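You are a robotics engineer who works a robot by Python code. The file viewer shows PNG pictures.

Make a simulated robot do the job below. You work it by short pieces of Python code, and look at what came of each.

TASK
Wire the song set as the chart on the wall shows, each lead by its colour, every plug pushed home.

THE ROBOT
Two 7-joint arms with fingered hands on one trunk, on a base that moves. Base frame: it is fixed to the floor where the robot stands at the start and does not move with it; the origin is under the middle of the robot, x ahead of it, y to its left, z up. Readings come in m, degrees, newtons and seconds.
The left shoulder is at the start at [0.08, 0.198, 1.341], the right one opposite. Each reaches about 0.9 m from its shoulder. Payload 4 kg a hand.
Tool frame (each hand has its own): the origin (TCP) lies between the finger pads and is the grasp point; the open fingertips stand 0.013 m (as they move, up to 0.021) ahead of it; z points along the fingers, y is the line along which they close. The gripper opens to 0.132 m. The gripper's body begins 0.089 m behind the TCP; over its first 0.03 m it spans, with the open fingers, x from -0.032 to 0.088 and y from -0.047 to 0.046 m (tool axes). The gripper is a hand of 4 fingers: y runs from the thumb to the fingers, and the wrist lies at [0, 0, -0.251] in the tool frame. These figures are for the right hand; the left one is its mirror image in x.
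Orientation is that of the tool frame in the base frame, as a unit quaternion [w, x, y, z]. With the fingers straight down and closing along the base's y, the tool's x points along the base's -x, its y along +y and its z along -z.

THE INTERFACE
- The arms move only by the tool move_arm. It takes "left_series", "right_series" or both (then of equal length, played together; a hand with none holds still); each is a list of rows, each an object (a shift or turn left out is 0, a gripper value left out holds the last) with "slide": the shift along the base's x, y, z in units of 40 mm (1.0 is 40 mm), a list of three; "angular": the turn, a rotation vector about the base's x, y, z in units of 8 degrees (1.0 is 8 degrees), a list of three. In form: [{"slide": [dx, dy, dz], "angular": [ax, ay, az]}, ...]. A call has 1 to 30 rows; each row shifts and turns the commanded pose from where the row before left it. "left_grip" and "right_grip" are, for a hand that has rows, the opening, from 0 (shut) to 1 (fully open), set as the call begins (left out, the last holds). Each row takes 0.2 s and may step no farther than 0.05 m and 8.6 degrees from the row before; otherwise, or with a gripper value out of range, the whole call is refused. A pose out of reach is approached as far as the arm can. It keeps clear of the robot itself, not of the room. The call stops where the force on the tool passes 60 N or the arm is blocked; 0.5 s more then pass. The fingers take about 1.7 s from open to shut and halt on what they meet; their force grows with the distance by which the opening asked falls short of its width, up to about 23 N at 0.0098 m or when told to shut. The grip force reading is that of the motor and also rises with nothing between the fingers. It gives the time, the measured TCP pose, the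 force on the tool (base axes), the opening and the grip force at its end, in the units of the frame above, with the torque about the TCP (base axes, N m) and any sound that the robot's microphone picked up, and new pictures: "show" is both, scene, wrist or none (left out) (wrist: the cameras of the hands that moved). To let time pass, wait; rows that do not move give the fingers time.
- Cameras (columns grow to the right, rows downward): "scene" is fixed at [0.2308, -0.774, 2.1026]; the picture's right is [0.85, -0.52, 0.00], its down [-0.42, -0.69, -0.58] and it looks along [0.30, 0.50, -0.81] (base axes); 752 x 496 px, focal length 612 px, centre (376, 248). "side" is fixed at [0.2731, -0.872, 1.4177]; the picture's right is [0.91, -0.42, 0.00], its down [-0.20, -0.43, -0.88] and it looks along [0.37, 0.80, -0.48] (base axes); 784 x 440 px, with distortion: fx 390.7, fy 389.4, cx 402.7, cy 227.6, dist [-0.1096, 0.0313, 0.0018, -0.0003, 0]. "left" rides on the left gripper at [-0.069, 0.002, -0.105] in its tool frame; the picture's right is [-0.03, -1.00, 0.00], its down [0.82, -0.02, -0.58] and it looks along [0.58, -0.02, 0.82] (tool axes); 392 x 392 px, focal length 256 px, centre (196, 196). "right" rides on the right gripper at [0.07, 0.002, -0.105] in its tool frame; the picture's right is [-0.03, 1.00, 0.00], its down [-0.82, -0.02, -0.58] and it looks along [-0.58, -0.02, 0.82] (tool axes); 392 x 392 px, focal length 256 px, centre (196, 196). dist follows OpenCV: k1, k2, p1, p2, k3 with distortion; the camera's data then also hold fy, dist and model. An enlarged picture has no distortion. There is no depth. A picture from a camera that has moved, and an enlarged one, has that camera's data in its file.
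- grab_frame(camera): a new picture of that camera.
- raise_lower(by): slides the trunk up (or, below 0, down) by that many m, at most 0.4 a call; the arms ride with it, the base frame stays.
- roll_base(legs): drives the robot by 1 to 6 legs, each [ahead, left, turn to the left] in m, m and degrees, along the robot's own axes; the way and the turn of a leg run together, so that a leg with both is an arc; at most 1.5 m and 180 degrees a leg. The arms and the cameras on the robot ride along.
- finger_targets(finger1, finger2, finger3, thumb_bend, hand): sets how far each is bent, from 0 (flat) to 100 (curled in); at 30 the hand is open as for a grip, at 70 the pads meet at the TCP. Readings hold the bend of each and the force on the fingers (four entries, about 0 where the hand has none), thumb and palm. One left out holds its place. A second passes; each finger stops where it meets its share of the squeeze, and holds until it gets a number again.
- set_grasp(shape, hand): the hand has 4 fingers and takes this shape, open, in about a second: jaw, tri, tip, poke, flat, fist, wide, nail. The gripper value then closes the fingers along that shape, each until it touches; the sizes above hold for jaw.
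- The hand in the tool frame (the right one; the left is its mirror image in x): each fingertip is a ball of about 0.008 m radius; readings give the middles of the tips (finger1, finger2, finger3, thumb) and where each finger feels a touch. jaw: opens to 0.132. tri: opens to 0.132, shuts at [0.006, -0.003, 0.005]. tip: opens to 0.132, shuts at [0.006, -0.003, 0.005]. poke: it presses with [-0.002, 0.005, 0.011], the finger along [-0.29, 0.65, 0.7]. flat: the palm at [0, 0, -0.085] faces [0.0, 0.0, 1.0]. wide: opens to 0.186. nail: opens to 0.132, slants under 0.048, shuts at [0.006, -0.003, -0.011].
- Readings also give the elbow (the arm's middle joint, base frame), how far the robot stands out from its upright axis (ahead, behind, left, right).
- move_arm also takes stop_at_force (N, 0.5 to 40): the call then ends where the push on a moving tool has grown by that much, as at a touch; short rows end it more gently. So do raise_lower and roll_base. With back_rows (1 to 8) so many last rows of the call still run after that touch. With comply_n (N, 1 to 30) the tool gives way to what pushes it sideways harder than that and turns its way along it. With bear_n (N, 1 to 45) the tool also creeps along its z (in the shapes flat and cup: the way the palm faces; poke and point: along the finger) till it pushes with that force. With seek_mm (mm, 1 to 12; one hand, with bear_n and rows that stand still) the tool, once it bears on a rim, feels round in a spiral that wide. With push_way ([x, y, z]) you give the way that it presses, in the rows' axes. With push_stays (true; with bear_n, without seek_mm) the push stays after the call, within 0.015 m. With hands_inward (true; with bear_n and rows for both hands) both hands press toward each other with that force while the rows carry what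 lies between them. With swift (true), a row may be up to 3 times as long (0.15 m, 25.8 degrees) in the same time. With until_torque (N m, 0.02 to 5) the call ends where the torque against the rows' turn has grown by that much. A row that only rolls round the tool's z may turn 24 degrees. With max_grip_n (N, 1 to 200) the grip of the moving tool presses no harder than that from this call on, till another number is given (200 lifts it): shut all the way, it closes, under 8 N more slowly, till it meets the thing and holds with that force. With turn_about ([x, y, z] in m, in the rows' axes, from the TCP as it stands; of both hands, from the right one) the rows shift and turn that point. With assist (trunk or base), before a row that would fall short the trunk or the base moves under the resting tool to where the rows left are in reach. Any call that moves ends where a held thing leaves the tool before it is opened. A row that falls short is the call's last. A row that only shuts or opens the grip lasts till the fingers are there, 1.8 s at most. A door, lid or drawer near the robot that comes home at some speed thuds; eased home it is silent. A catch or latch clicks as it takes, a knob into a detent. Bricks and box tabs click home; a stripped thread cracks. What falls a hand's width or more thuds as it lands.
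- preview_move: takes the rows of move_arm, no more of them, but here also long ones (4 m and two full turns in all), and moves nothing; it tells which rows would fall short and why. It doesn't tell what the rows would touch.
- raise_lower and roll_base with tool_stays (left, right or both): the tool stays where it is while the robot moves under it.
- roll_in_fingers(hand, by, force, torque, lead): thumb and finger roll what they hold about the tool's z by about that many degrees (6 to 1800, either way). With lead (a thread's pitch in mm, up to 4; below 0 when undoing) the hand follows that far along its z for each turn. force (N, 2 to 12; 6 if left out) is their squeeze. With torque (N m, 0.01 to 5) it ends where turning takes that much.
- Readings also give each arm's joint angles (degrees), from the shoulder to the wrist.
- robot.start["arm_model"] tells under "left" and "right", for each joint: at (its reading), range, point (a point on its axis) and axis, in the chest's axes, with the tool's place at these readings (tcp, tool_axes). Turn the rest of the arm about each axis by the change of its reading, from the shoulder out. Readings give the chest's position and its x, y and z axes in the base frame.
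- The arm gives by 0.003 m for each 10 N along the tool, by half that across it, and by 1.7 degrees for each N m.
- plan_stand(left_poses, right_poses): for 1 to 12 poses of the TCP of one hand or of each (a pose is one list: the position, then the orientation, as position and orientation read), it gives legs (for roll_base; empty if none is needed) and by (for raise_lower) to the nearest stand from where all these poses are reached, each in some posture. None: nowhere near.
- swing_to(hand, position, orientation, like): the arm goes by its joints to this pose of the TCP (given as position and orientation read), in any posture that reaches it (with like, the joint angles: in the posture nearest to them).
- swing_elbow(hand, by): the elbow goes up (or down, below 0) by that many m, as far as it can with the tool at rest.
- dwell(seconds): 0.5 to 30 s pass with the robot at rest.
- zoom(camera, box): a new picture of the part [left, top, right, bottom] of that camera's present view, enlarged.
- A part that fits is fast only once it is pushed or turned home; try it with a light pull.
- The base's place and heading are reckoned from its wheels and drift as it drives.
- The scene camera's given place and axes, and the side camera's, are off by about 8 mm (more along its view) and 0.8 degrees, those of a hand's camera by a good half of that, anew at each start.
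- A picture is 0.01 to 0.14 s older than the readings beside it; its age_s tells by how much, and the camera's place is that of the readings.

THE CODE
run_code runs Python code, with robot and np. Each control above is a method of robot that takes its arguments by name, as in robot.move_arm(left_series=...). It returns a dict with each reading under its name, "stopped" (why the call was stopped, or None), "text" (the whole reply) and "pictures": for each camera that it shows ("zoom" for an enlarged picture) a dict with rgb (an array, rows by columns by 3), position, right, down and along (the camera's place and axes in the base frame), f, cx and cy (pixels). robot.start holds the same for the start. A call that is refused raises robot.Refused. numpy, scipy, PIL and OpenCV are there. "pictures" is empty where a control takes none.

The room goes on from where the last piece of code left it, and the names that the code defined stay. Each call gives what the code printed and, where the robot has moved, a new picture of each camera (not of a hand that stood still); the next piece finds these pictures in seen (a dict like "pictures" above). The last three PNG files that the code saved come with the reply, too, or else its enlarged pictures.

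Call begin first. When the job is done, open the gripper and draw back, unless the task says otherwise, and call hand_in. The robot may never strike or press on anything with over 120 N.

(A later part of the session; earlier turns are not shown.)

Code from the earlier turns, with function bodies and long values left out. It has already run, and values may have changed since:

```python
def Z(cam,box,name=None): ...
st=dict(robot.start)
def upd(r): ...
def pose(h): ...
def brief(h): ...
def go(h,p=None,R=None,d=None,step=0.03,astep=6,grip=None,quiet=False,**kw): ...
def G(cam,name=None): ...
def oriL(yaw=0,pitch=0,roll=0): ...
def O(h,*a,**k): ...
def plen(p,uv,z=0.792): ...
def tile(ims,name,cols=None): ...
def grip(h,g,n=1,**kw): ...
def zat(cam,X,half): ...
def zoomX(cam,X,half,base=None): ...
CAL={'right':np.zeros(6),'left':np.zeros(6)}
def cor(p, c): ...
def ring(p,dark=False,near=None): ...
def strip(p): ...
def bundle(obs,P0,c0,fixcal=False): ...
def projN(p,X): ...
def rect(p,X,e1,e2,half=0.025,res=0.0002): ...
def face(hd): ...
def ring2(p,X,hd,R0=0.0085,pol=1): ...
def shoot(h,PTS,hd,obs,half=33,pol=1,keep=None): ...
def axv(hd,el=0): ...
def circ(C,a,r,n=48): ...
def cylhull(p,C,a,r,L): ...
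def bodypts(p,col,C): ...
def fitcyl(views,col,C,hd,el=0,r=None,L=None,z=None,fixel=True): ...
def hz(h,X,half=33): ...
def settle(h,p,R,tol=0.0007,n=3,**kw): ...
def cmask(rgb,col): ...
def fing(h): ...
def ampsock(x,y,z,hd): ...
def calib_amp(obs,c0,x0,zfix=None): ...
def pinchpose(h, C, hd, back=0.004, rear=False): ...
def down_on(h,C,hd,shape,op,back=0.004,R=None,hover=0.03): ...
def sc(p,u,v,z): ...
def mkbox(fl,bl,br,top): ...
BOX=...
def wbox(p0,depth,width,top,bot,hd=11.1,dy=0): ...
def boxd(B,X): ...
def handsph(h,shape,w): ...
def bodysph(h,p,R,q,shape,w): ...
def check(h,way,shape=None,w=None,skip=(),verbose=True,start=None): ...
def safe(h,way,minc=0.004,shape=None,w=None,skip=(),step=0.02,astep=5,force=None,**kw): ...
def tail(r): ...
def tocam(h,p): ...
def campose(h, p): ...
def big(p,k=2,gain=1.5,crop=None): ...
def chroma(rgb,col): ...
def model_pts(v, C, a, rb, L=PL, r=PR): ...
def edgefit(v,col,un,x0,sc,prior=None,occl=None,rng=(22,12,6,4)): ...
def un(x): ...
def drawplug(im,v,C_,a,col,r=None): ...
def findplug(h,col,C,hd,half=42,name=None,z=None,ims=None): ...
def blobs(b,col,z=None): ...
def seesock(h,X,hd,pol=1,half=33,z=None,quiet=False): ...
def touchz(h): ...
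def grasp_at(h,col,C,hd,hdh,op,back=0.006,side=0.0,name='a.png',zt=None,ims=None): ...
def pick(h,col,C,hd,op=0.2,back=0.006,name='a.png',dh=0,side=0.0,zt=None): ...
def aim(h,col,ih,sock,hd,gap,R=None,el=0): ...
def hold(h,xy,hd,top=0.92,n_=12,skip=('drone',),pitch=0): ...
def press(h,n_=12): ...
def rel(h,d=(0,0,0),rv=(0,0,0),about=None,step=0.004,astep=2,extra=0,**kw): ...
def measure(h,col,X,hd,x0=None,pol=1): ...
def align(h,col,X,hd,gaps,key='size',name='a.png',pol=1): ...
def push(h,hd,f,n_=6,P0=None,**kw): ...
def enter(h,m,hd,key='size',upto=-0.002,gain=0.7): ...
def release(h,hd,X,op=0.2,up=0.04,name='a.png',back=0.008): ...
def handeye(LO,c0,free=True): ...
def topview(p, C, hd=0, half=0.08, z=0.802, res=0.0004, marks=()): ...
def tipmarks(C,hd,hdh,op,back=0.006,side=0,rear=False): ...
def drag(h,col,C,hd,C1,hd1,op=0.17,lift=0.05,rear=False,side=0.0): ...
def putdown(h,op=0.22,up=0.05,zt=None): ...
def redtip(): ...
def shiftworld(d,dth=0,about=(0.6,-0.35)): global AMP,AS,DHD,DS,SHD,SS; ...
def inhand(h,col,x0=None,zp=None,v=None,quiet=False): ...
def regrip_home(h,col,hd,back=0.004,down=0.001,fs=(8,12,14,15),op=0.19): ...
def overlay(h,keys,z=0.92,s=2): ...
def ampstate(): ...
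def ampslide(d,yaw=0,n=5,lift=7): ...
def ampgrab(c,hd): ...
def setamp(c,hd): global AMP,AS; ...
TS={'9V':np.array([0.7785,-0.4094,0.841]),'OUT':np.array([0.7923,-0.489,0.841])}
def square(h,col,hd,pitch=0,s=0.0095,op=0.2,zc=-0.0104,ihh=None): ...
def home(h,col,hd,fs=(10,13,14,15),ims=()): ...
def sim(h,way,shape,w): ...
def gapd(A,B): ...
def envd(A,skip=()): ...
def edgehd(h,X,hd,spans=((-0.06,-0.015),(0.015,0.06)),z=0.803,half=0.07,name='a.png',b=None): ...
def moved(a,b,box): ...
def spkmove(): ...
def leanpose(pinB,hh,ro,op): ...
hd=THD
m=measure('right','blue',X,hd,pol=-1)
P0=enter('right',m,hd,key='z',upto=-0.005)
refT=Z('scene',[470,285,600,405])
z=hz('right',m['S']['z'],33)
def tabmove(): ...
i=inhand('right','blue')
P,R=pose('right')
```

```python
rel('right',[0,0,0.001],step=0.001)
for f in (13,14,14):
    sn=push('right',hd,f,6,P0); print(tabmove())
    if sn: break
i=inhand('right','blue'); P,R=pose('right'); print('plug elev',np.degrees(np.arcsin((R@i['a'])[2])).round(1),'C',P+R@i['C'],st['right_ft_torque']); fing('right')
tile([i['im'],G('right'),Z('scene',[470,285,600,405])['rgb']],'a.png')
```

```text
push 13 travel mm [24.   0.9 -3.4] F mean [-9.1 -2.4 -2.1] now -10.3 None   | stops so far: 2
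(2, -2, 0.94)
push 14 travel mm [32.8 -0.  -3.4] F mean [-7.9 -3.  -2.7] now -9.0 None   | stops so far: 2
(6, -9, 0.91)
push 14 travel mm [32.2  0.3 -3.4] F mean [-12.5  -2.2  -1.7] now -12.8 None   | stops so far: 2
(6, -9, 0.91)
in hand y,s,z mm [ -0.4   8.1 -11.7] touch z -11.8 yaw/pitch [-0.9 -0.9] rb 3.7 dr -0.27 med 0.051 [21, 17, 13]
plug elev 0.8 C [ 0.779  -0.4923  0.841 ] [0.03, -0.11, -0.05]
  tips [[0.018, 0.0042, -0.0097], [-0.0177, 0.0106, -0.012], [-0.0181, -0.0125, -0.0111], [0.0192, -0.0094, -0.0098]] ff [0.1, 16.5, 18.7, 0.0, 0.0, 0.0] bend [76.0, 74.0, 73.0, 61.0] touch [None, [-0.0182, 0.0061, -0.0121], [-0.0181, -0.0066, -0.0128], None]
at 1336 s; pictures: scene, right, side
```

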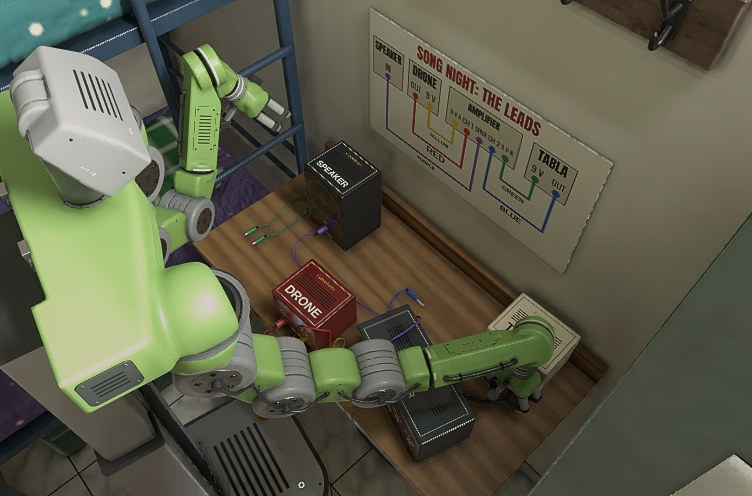

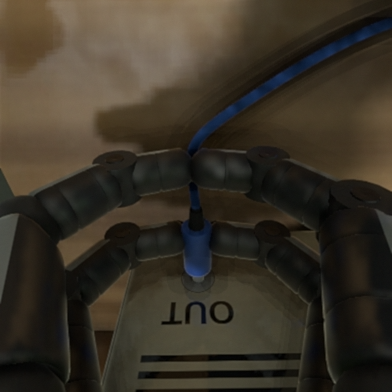

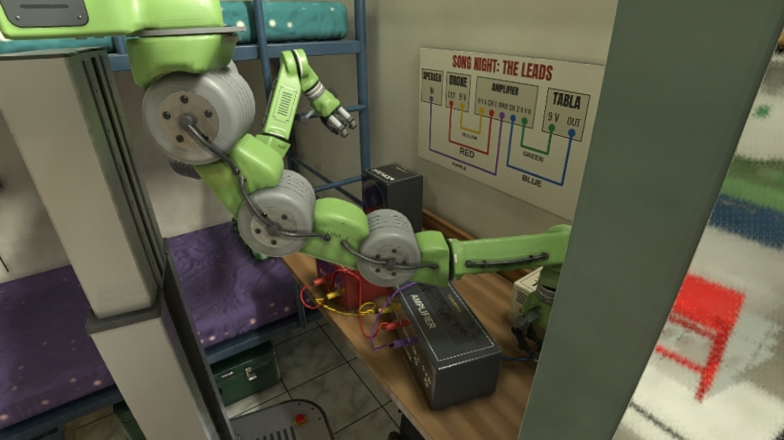

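```python
t,R1=square('right','blue',hd,ihh=i,s=0.011)
i0=inhand('right','blue'); tile([i0['im'],G('right')],'a.png')
P,R=pose('right'); aw=R@i0['a']; print('plug heading',np.degrees(np.arctan2(aw[1],aw[0])))
```

```text
push 1 travel mm [0. 0. 0.] F mean [-5.5 -2.6 -2.9] now -1.2 None   | stops so far: 2
right t=1340.0 p=[ 0.7533 -0.4963  0.8319] z=[ 0.004  0.002 -1.   ] x=[-0.984 -0.179 -0.004] F=[-0.2, 0.0, -0.1] w=0.0271 g=0.0 stop=None
in hand y,s,z mm [ -0.9   7.  -10.7] touch z -10.8 yaw/pitch [-0.5  0.6] rb 3.7 dr -0.41 med 0.042 [21, 40, 17]
plug heading 9.778515170378398
at 1340 s; pictures: scene, right, side, a.png
```

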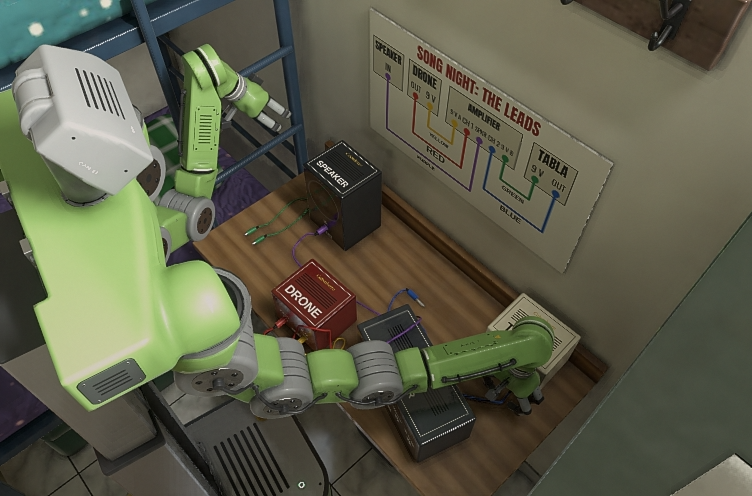

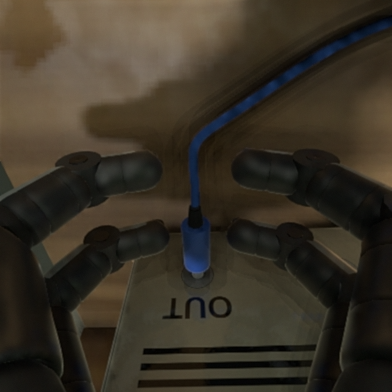

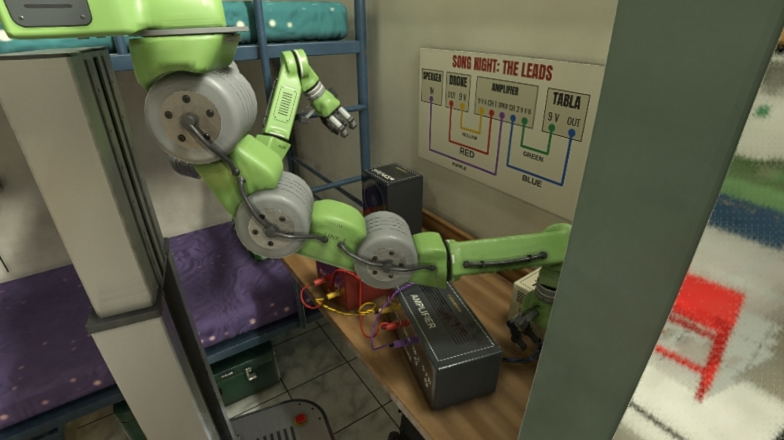

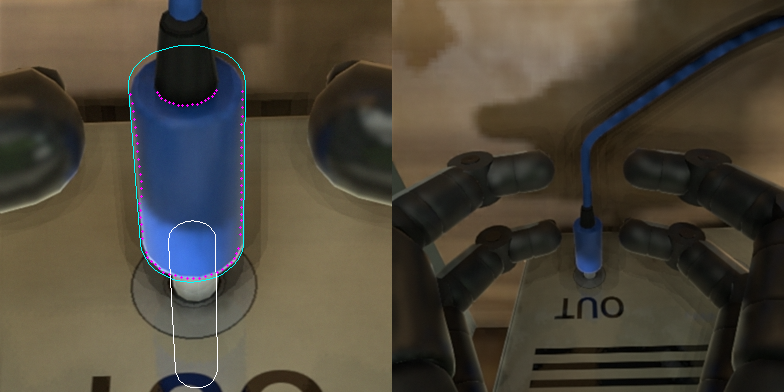

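```python
rel('right',-axv(hd)*0.002-axv(hd+90)*0.0007,step=0.002,extra=1)
sn=home('right','blue',hd,fs=(11,14,15,15))
```

```text
tips [[0.0182, 0.0028, -0.0127], [-0.0176, 0.0115, -0.0109], [-0.0182, -0.0122, -0.0105], [0.0185, -0.007, -0.0121]] ff [0.0, 15.9, 15.2, 0.0, 0.0, 0.0] bend [77.0, 73.0, 73.0, 87.0] touch [None, [-0.019, 0.0062, -0.0065], [-0.017, -0.0077, -0.0069], None]
right t=1343.7 p=[ 0.7505 -0.4974  0.833 ] z=[ 0.002  0.002 -1.   ] x=[-0.983 -0.181 -0.002] F=[-0.3, 0.9, -1.0] w=0.0018 g=20.1 stop=None
push 11 travel mm [-0.2  1.  -1.9] F mean [-9.3  0.6  0.2] now -11.0 None   | stops so far: 2
push 14 travel mm [ 8.2 -0.1 -1.8] F mean [-9.1  0.8  0. ] now -9.0 None   | stops so far: 2
push 15 travel mm [11.8  0.6 -0.9] F mean [-11.7   0.9   1. ] now -16.1 None   | heard: snap | stops so far: 2
in hand y,s,z mm [-0.6 11.  -7.3] touch z -7.5 yaw/pitch [-0.  -0.8] rb 3.7 dr -0.08 med 0.042 [21, 14, 9]
  tips [[0.0182, 0.0028, -0.0127], [-0.017, 0.011, -0.0118], [-0.018, -0.0113, -0.0117], [0.0185, -0.007, -0.0121]] ff [0.0, 19.6, 17.7, 0.1, 0.0, 0.0] bend [77.0, 74.0, 73.0, 87.0] touch [None, [-0.0197, 0.0054, -0.0081], [-0.0166, -0.0079, -0.008], None]
at 1349 s; pictures: scene, right, side, a.png
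```

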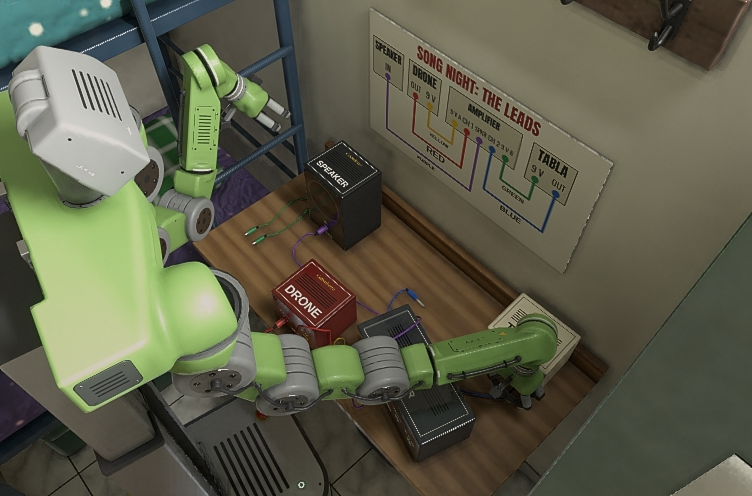

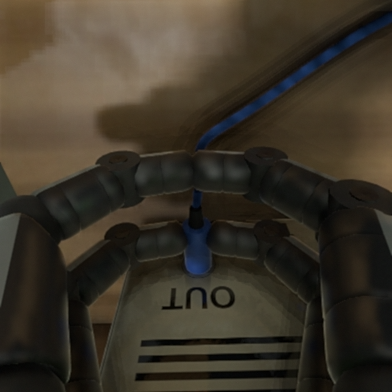

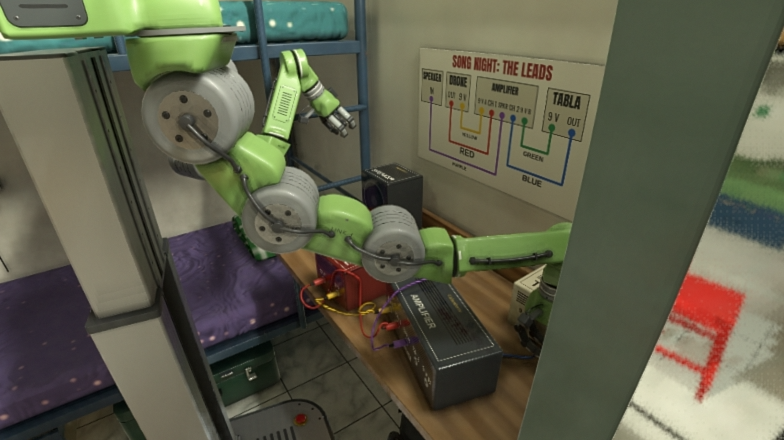

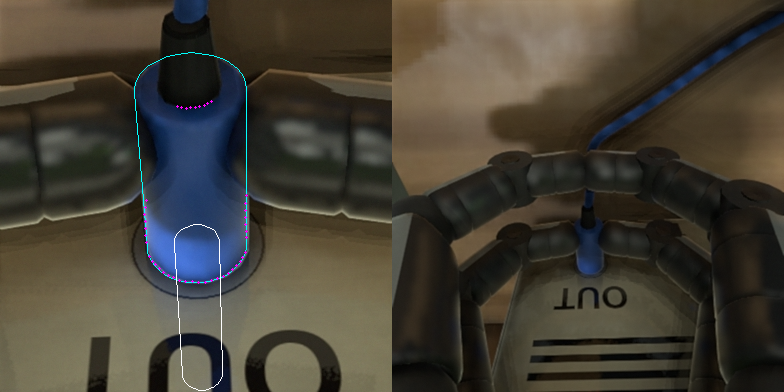

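```python
z=release('right',hd,TS['OUT']+axv(hd)*0.008,op=0.2,up=0.035,back=0.012)
TS={k:v+axv(hd)*0.008+[0,-0.001,-0.001] for k,v in TS.items()}; BOX['tabla']['c']=BOX['tabla']['c']+axv(hd)[:2]*0.008
grip('right',0.45)
assert safe('right',[((0.735,-0.45,0.885),O('right',10))],force=3,step=0.012)
s9=seesock('right',TS['9V'],hd,pol=-1)
tile([z['rgb'],s9['pic']['rgb'],G('right')],'a.png')
```

```text
push 1 travel mm [0. 0. 0.] F mean [-5.6  0.1 -0.6] now 0.7 None   | stops so far: 2
pull [1.82, 1.13, -1.77] moved mm -0.2   | stops so far: 2
right t=1355.6 p=[ 0.7481 -0.4969  0.8681] z=[ 0.002  0.002 -1.   ] x=[-0.984 -0.179 -0.002] F=[0.5, 1.0, 0.6] w=0.0267 g=0.1 stop=None
clear {'tabla': (0.027, 'hand', 0, 0.33)} ik 0.0 [ 14.  14.  44.  45. 134. 128.  20.]
right t=1359.5 p=[ 0.7359 -0.4492  0.8847] z=[ 0.002  0.002 -1.   ] x=[-0.986 -0.169 -0.002] F=[-0.1, -1.0, -0.5] w=0.0596 g=0.1 stop=None err 1.2 mm 0.3 deg
ring score 0.9 rms 0.018 on face [ 0.7867 -0.4107  0.8373] on z [ 0.7845 -0.4116  0.84  ] by size [ 0.7867 -0.4107  0.8373]
at 1360 s; pictures: scene, right, side, a.png
```

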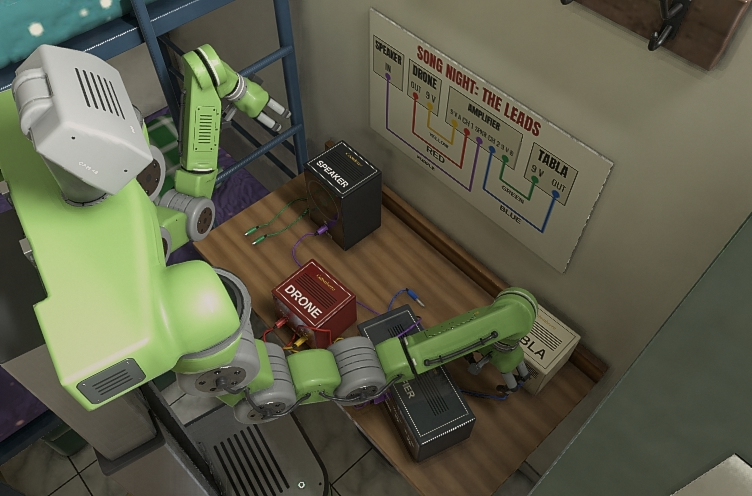

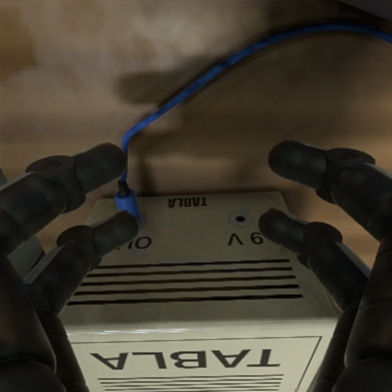

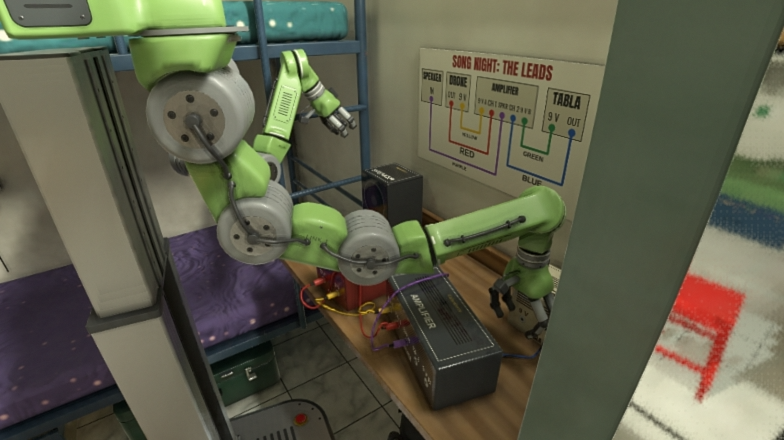

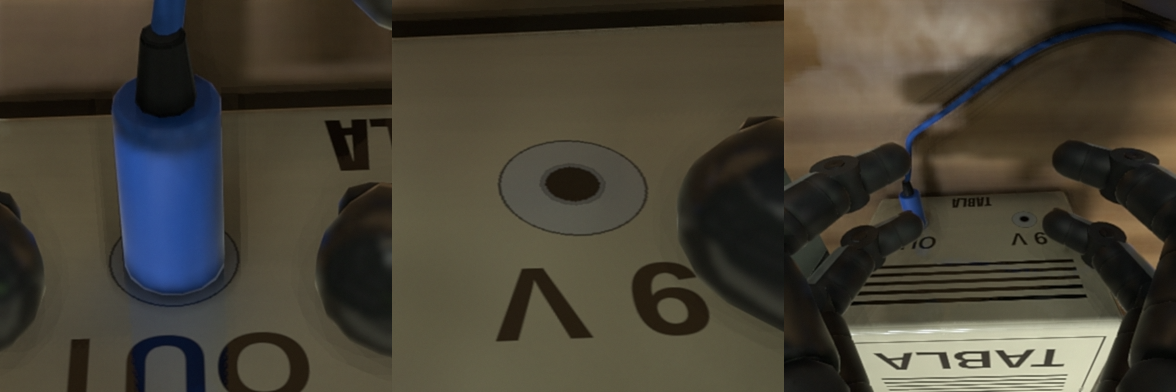

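```python
TS['9V']=s9['z'].copy()
assert safe('right',[((0.73,-0.43,0.97),O('right',10)),((0.72,-0.25,0.97),O('right',-30)),((0.71,-0.12,0.93),O('right',-55))])
grip('right',0.7)
b=cor(G('right'),CAL['right']); bl=blobs(b,'blue')
tile([topview(b,(0.73,-0.16),0,half=0.14,res=0.0004)],'a.png')
```

```text
clear {'tabla': (0.031, 'hand', 0, 0.2), 'amp': (0.027, 'hand', 2, 0.44)} ik 0.0 [-24.  29.  14.  72. 114. 155. 103.]
right t=1366.0 p=[ 0.7098 -0.1224  0.9321] z=[-0.003  0.004 -1.   ] x=[-0.57   0.822  0.004] F=[-0.6, -0.6, 0.2] w=0.0596 g=0.0 stop=None err 3.2 mm 0.4 deg
blue [ 0.5889 -0.1905  0.8067] 64 185
blue [ 0.638  -0.1856  0.8067] -148 233
blue [ 0.6496 -0.1959  0.8067] 108 108
blue [ 0.7293 -0.1666  0.8067] 97 377
blue [ 0.8041 -0.575   0.8067] 103 174
at 1367 s; pictures: scene, right, side, a.png
```

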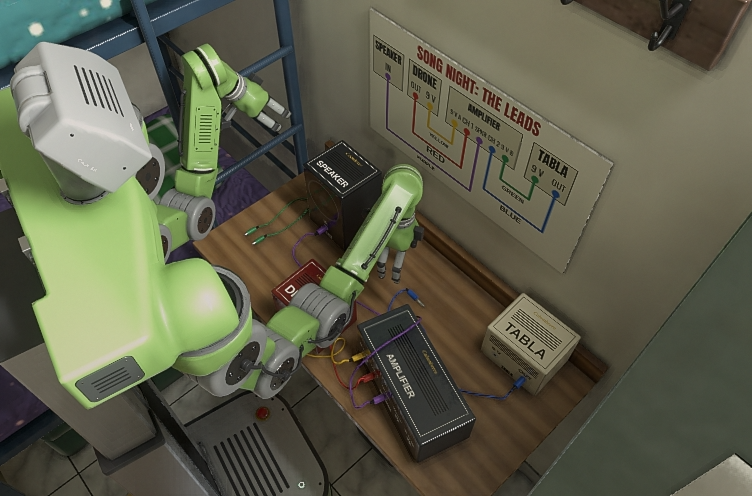

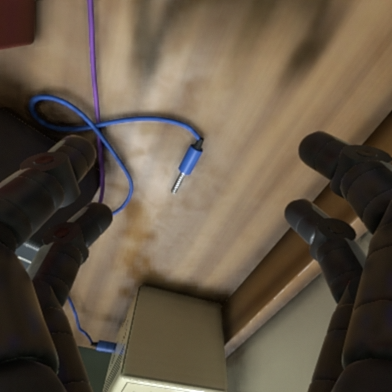

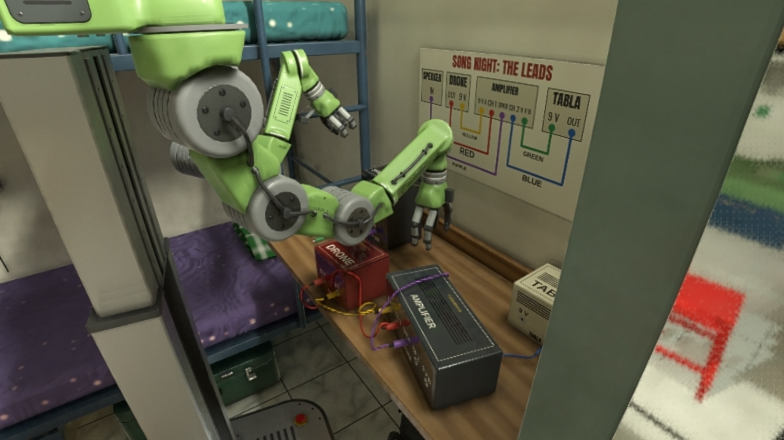

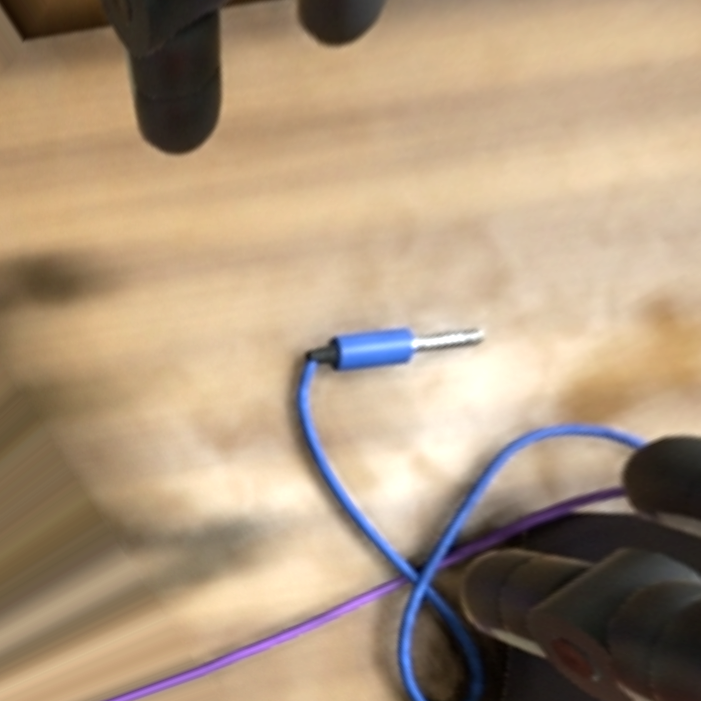

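```python
zc=hz('right',np.array([0.64,-0.187,0.805]),40)
assert safe('right',[((0.725,-0.135,0.875),O('right',-80))],force=4)
ims=[]; fA=findplug('right','blue',(0.7293,-0.1666),-83,half=45,ims=ims)
b=cor(G('right'),CAL['right']); f1=fA
tile([zc['rgb']]+[topview(b,f1['C'],f1['hd'],half=0.07,res=0.0003,marks=tipmarks(f1['C'],f1['hd'],f1['hd']+dh,op,back=bk,side=sd)) for dh,op,bk,sd in[(0,0.2,0.006,0),(-5,0.2,0.006,0)]],'a.png')
```

```text
clear {} ik 0.0 [-22.  28.  14.  63. 131. 133. 143.]
right t=1369.8 p=[ 0.7264 -0.1333  0.8723] z=[-0.007 -0.002 -1.   ] x=[-0.18   0.984 -0.001] F=[0.1, 0.6, 0.1] w=0.0879 g=0.0 stop=None err 3.5 mm 0.6 deg
blue C [ 0.7295 -0.1633  0.8067] hd -83.6 rms 0.158
at 1370 s; pictures: scene, right, side, a.png
```

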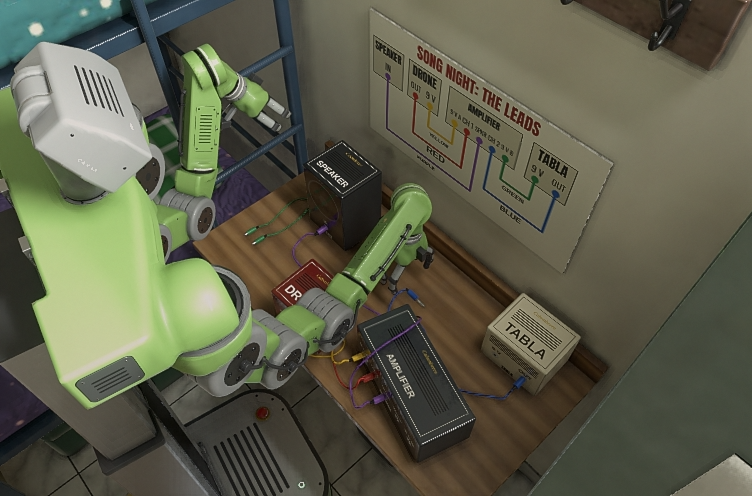

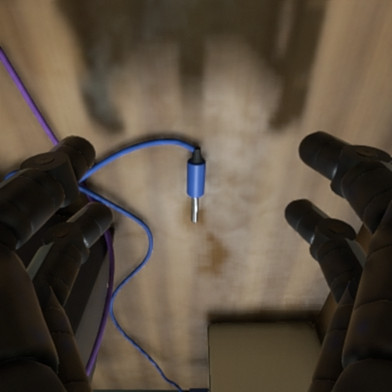

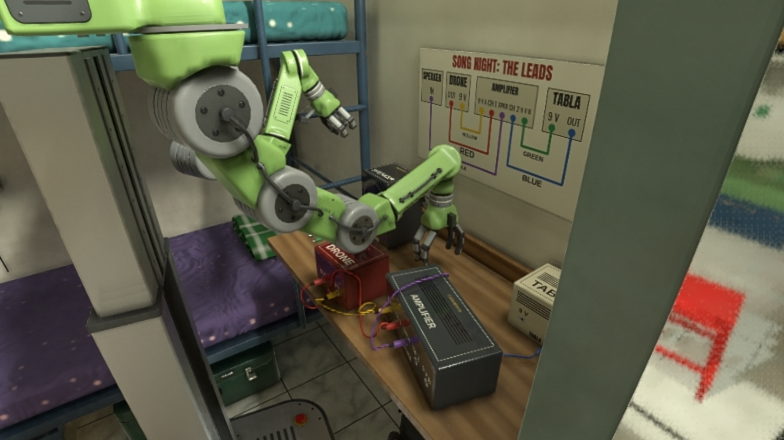

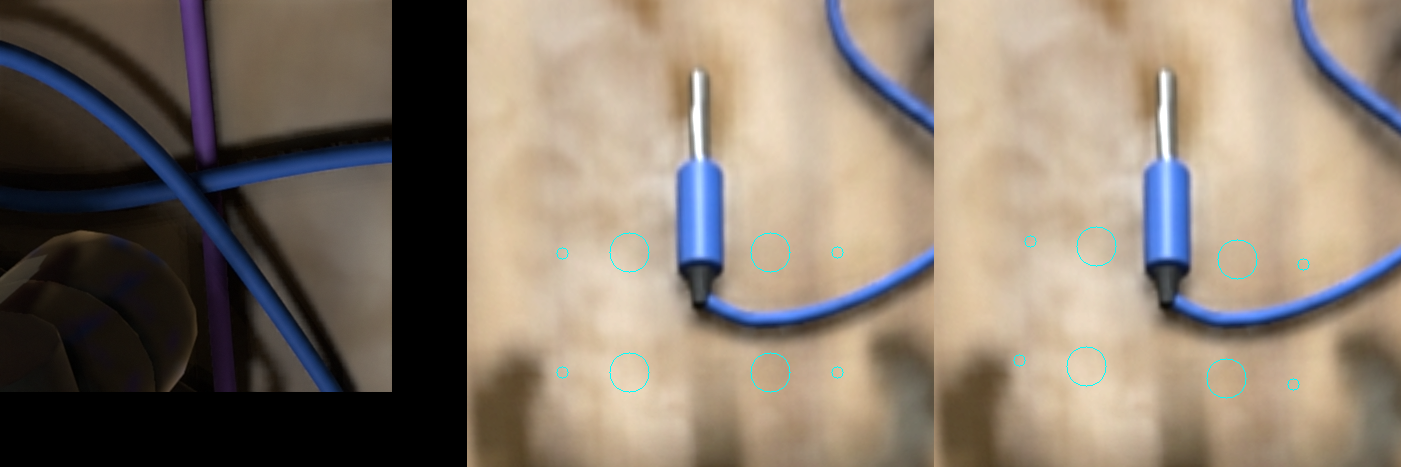

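```python
ih=pick('right','blue',fA['C'],fA['hd'],op=0.2,back=0.005,dh=0)
```

```text
clear {} ik 0.0 [-21.  31.   5.  56. 143. 112. 158.]
blue C [ 0.7292 -0.1664  0.8067] hd -83.4 rms 0.04
right t=1376.6 p=[ 0.7265 -0.143   0.7973] z=[ 0.007 -0.001 -1.   ] x=[-0.116  0.993 -0.002] F=[1.3, 0.3, 2.5] w=0.0257 g=0.0 stop=None
  tips [[0.018, 0.0212, -0.0112], [-0.0187, 0.0212, -0.0105], [-0.0184, -0.0215, -0.0108], [0.0191, -0.0209, -0.0107]] ff [0.6, 1.4, 0.7, 0.0, 0.0, 0.0] bend [67.0, 67.0, 67.0, 51.0] touch [[0.0187, 0.0161, -0.0031], [-0.0188, 0.0168, -0.0029], [-0.0178, -0.0181, -0.003], None]
  tips [[0.0173, 0.0037, -0.0109], [-0.0174, 0.012, -0.0108], [-0.018, -0.0136, -0.0111], [0.0191, -0.0066, -0.0115]] ff [0.0, 4.5, 4.5, 0.0, 0.1, 0.1] bend [76.0, 73.0, 72.0, 86.0] touch [None, [-0.0181, 0.007, -0.0091], [-0.0179, -0.0081, -0.0101], None]
in hand y,s,z mm [-0.5  5.3 -9.2] touch z -9.0 yaw/pitch [-0.4 -1.7] rb 3.9 dr -0.08 med 0.026 [21, 12, 17]
right t=1381.2 p=[ 0.7264 -0.143   0.7986] z=[ 0.004 -0.001 -1.   ] x=[-0.116  0.993 -0.002] F=[-0.2, 0.4, 0.4] w=0.0025 g=13.3 stop=None
  tips [[0.0175, 0.0031, -0.0123], [-0.0182, 0.0117, -0.0115], [-0.0186, -0.0128, -0.0124], [0.0196, -0.0074, -0.0121]] ff [0.0, 11.1, 11.2, 0.1, 0.0, 0.1] bend [77.0, 73.0, 73.0, 87.0] touch [None, [-0.0174, 0.0056, -0.0114], [-0.0178, -0.0073, -0.0119], None]
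in hand y,s,z mm [ -0.4   3.9 -11.2] touch z -11.1 yaw/pitch [-0.5 -0.5] rb 3.9 dr -0.16 med 0.025 [21, 10, 17]
at 1381 s; pictures: scene, right, side, a.png
```

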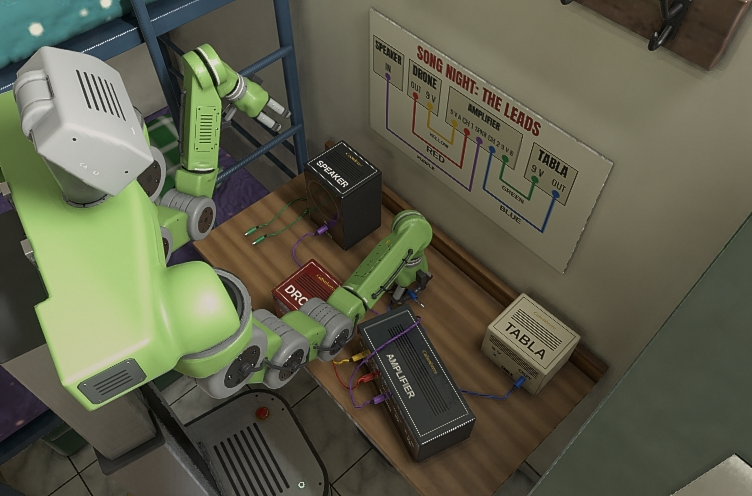

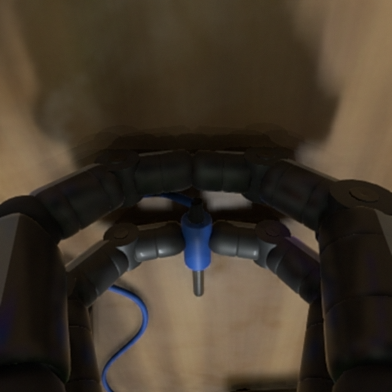

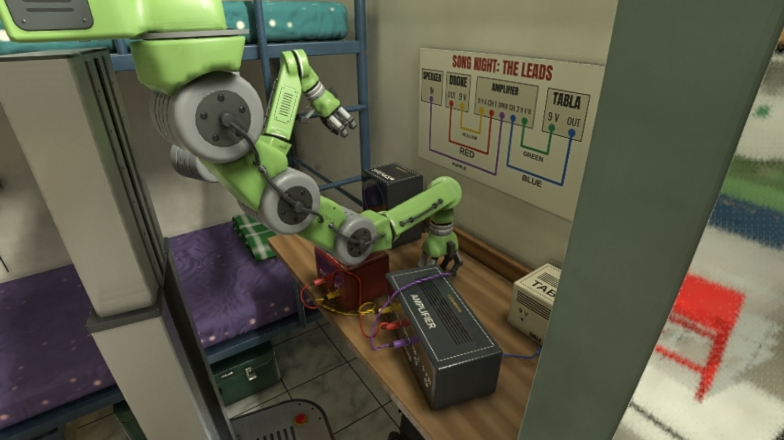

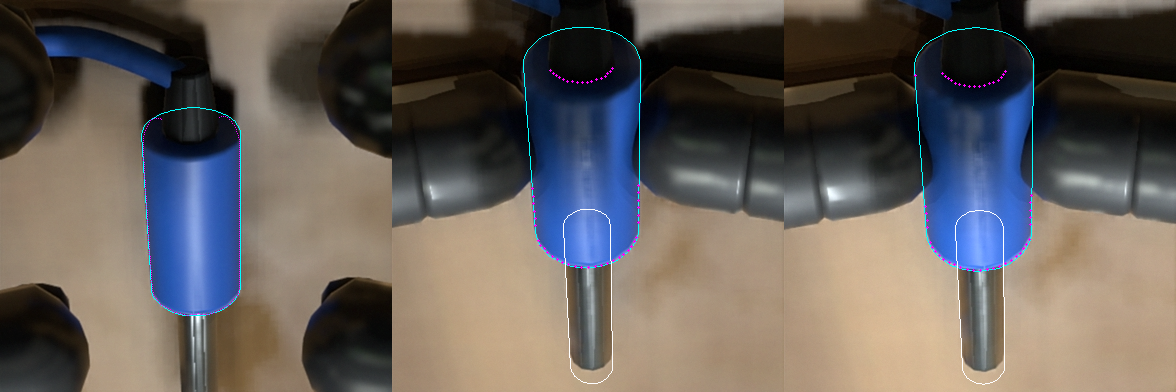

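```python
r=go('right',d=[0,0,0.02],step=0.005); print(r['stopped']); tail(r); fing('right')
ih=inhand('right','blue'); tile([ih['im'],G('right')],'a.png')
```

```text
right t=1382.5 p=[ 0.7263 -0.1437  0.8191] z=[ 0.006  0.    -1.   ] x=[-0.116  0.993 -0.   ] F=[0.4, 0.5, 0.4] w=0.0025 g=13.8 stop=None err 0.9 mm 0.1 deg
None
  | stops so far: 2
  tips [[0.0175, 0.0031, -0.0123], [-0.0182, 0.0117, -0.0115], [-0.0186, -0.0128, -0.0124], [0.0196, -0.0074, -0.0121]] ff [0.1, 11.3, 11.3, 0.1, 0.0, 0.1] bend [77.0, 73.0, 73.0, 87.0] touch [None, [-0.0178, 0.0055, -0.0107], [-0.0171, -0.0073, -0.0118], None]
in hand y,s,z mm [ -0.5   4.2 -10.9] touch z -10.7 yaw/pitch [-0.6 -0.7] rb 3.9 dr -0.15 med 0.031 [21, 10, 17]
at 1383 s; pictures: scene, right, side, a.png
```

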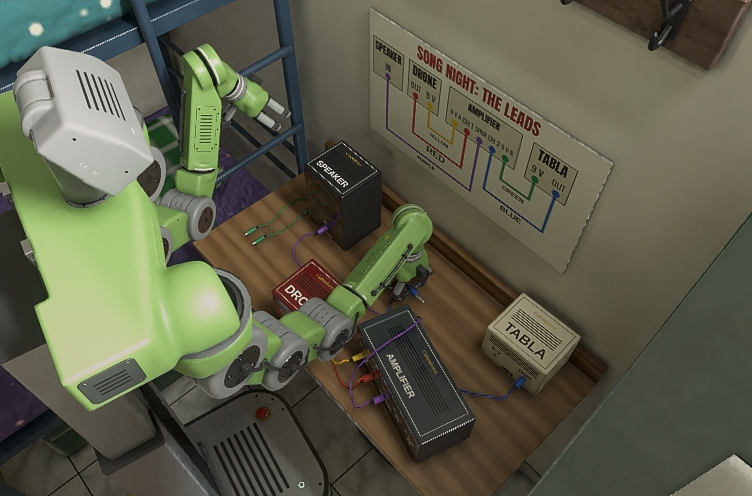

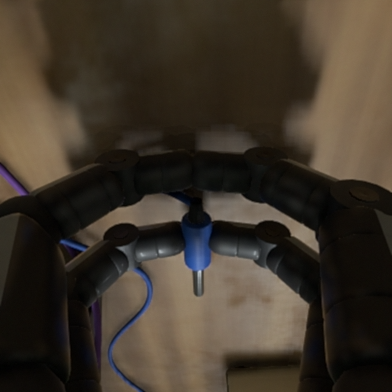

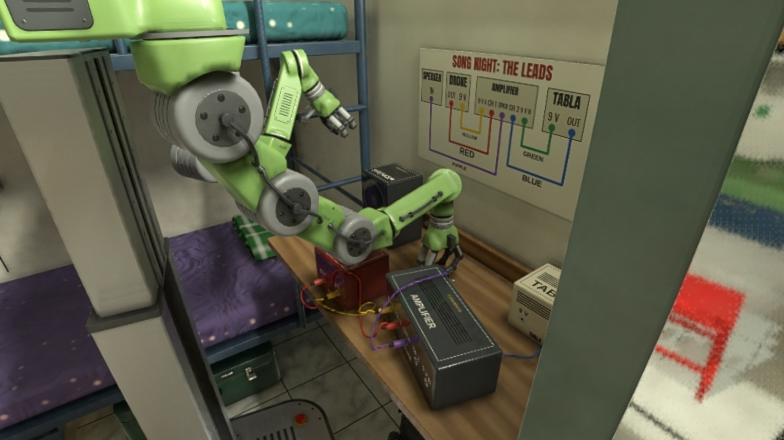

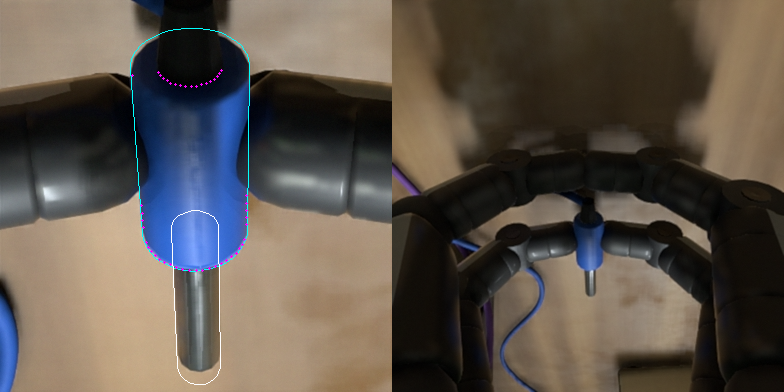

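```python
assert safe('left',[((0.62,0.17,1.13),oriL(10,35))])
assert safe('right',[((0.745,-0.14,0.90),O('right',-80)),((0.76,-0.17,1.0),O('right',-65,5))],step=0.015)
a=Z('scene',[330,240,570,440])
assert safe('right',[((0.72,-0.42,1.02),O('right',-55,5)),((0.66,-0.56,0.99),O('right',-45)),((0.57,-0.58,0.96),O('right',-45))],step=0.015)
b=Z('side',[360,230,560,420]); tile([a['rgb'],b['rgb']],'a.png'); fing('right')
```

```text
clear {} ik 0.0 [ 19. -26.  73. 105. 116. 159.  16.]
left t=1384.5 p=[0.6194 0.1713 1.1308] z=[ 0.566  0.099 -0.819] x=[0.806 0.142 0.574] F=[-0.4, -0.7, 0.4] w=0.0257 g=0.2 stop=None err 1.6 mm 0.1 deg
clear {} ik 0.0 [-19.  32.  33.  54. 101. 163.  98.]
right t=1388.1 p=[ 0.7598 -0.1706  1.0006] z=[ 0.031 -0.081 -0.996] x=[-0.423  0.902 -0.087] F=[0.0, 0.0, -0.3] w=0.0025 g=14.2 stop=None err 0.9 mm 0.4 deg
clear {} ik 0.0 [ 37. -12.  69.  60. 112. 157.  30.]
right t=1397.3 p=[ 0.5693 -0.5801  0.9615] z=[ 0.002 -0.001 -1.   ] x=[-0.709  0.705 -0.002] F=[-0.3, -0.5, -0.5] w=0.0025 g=13.7 stop=None err 1.7 mm 0.2 deg
  tips [[0.0175, 0.0031, -0.0123], [-0.0182, 0.0117, -0.0115], [-0.0186, -0.0128, -0.0124], [0.0196, -0.0074, -0.0121]] ff [0.0, 11.1, 10.8, 0.0, 0.0, 0.0] bend [77.0, 73.0, 73.0, 87.0] touch [None, [-0.0179, 0.0065, -0.0106], [-0.0182, -0.0072, -0.0113], None]
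at 1397 s; pictures: scene, right, left, side, a.png
```

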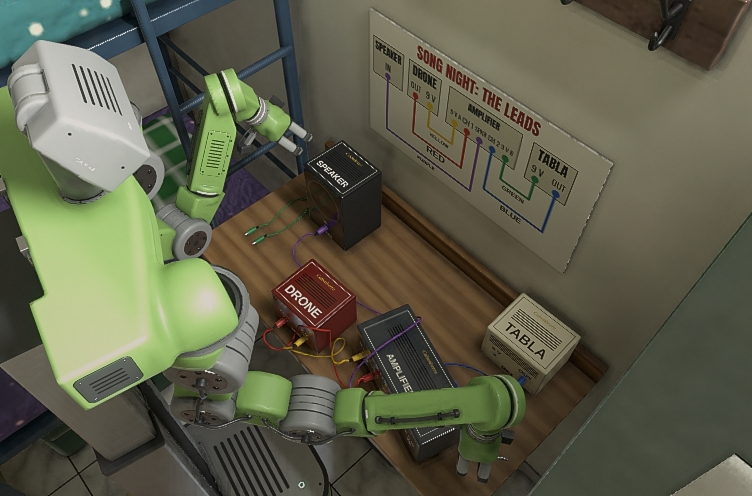

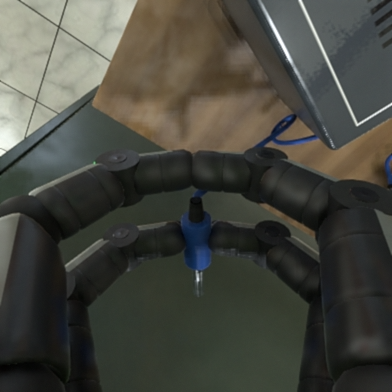

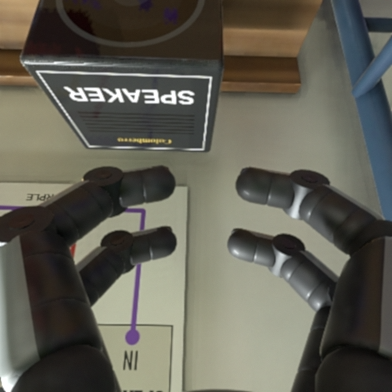

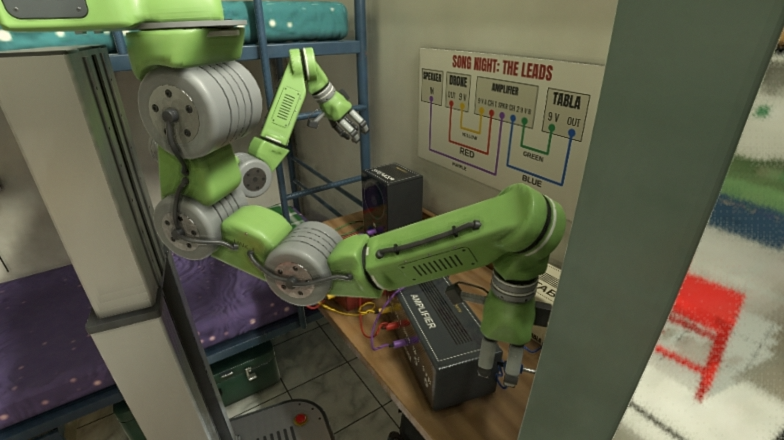

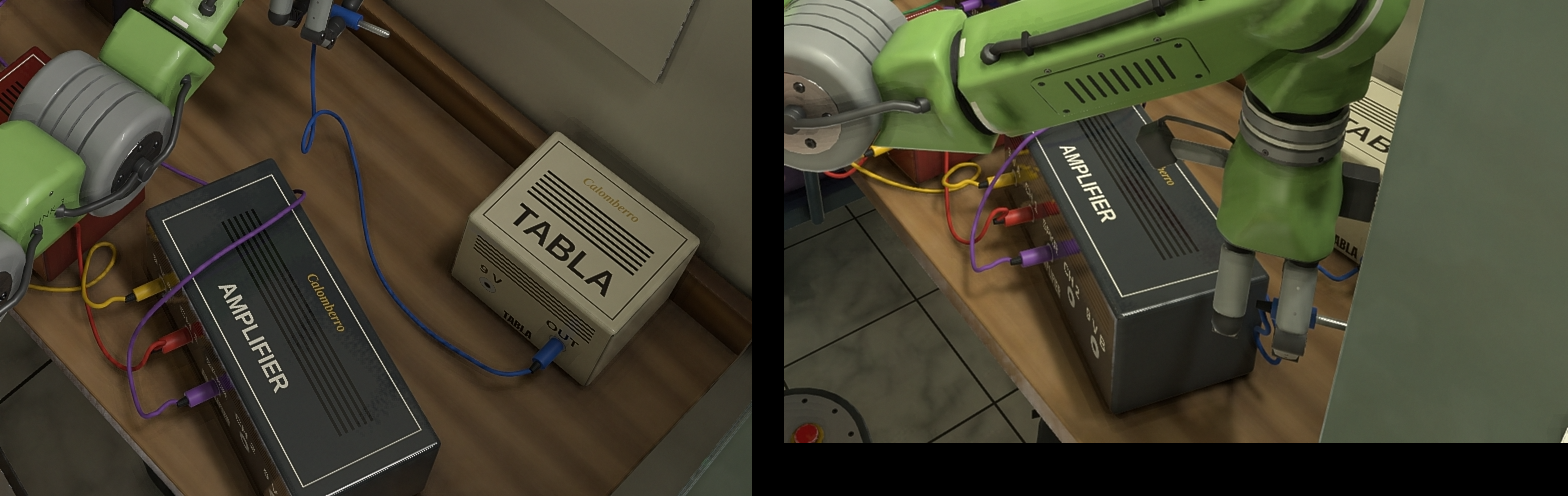

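```python
r=upd(robot.roll_base(legs=[[-0.15,0,0]],stop_at_force=3)); print(r['stopped'],st['robot x, y, heading'],brief('right'))
a=Z('scene',[370,320,600,490])
r=upd(robot.roll_base(legs=[[-0.08,0,0]],stop_at_force=3)); print(r['stopped'],st['robot x, y, heading'],brief('right'))
b=Z('scene',[370,320,600,490]); tile([a['rgb'],b['rgb']],'a.png'); fing('right')
```

```text
None [0.0148, -0.1301, -0.1] right t=1400.9 p=[ 0.4166 -0.5821  0.9609] z=[ 0.002 -0.001 -1.   ] x=[-0.708  0.706 -0.002] F=[-0.2, 0.5, -0.4] w=0.0025 g=14.1 stop=None
None [-0.0695, -0.1323, -0.4] right t=1404.5 p=[ 0.3348 -0.5814  0.961 ] z=[ 0.002 -0.001 -1.   ] x=[-0.705  0.709 -0.002] F=[0.5, 0.2, 0.3] w=0.0025 g=14.1 stop=None
  tips [[0.0175, 0.0031, -0.0123], [-0.0182, 0.0117, -0.0115], [-0.0186, -0.0128, -0.0124], [0.0196, -0.0074, -0.0121]] ff [0.1, 11.1, 10.8, 0.1, 0.0, 0.0] bend [77.0, 73.0, 73.0, 87.0] touch [None, [-0.018, 0.0064, -0.0113], [-0.018, -0.0086, -0.0111], None]
at 1405 s; pictures: scene, right, left, side, a.png
```

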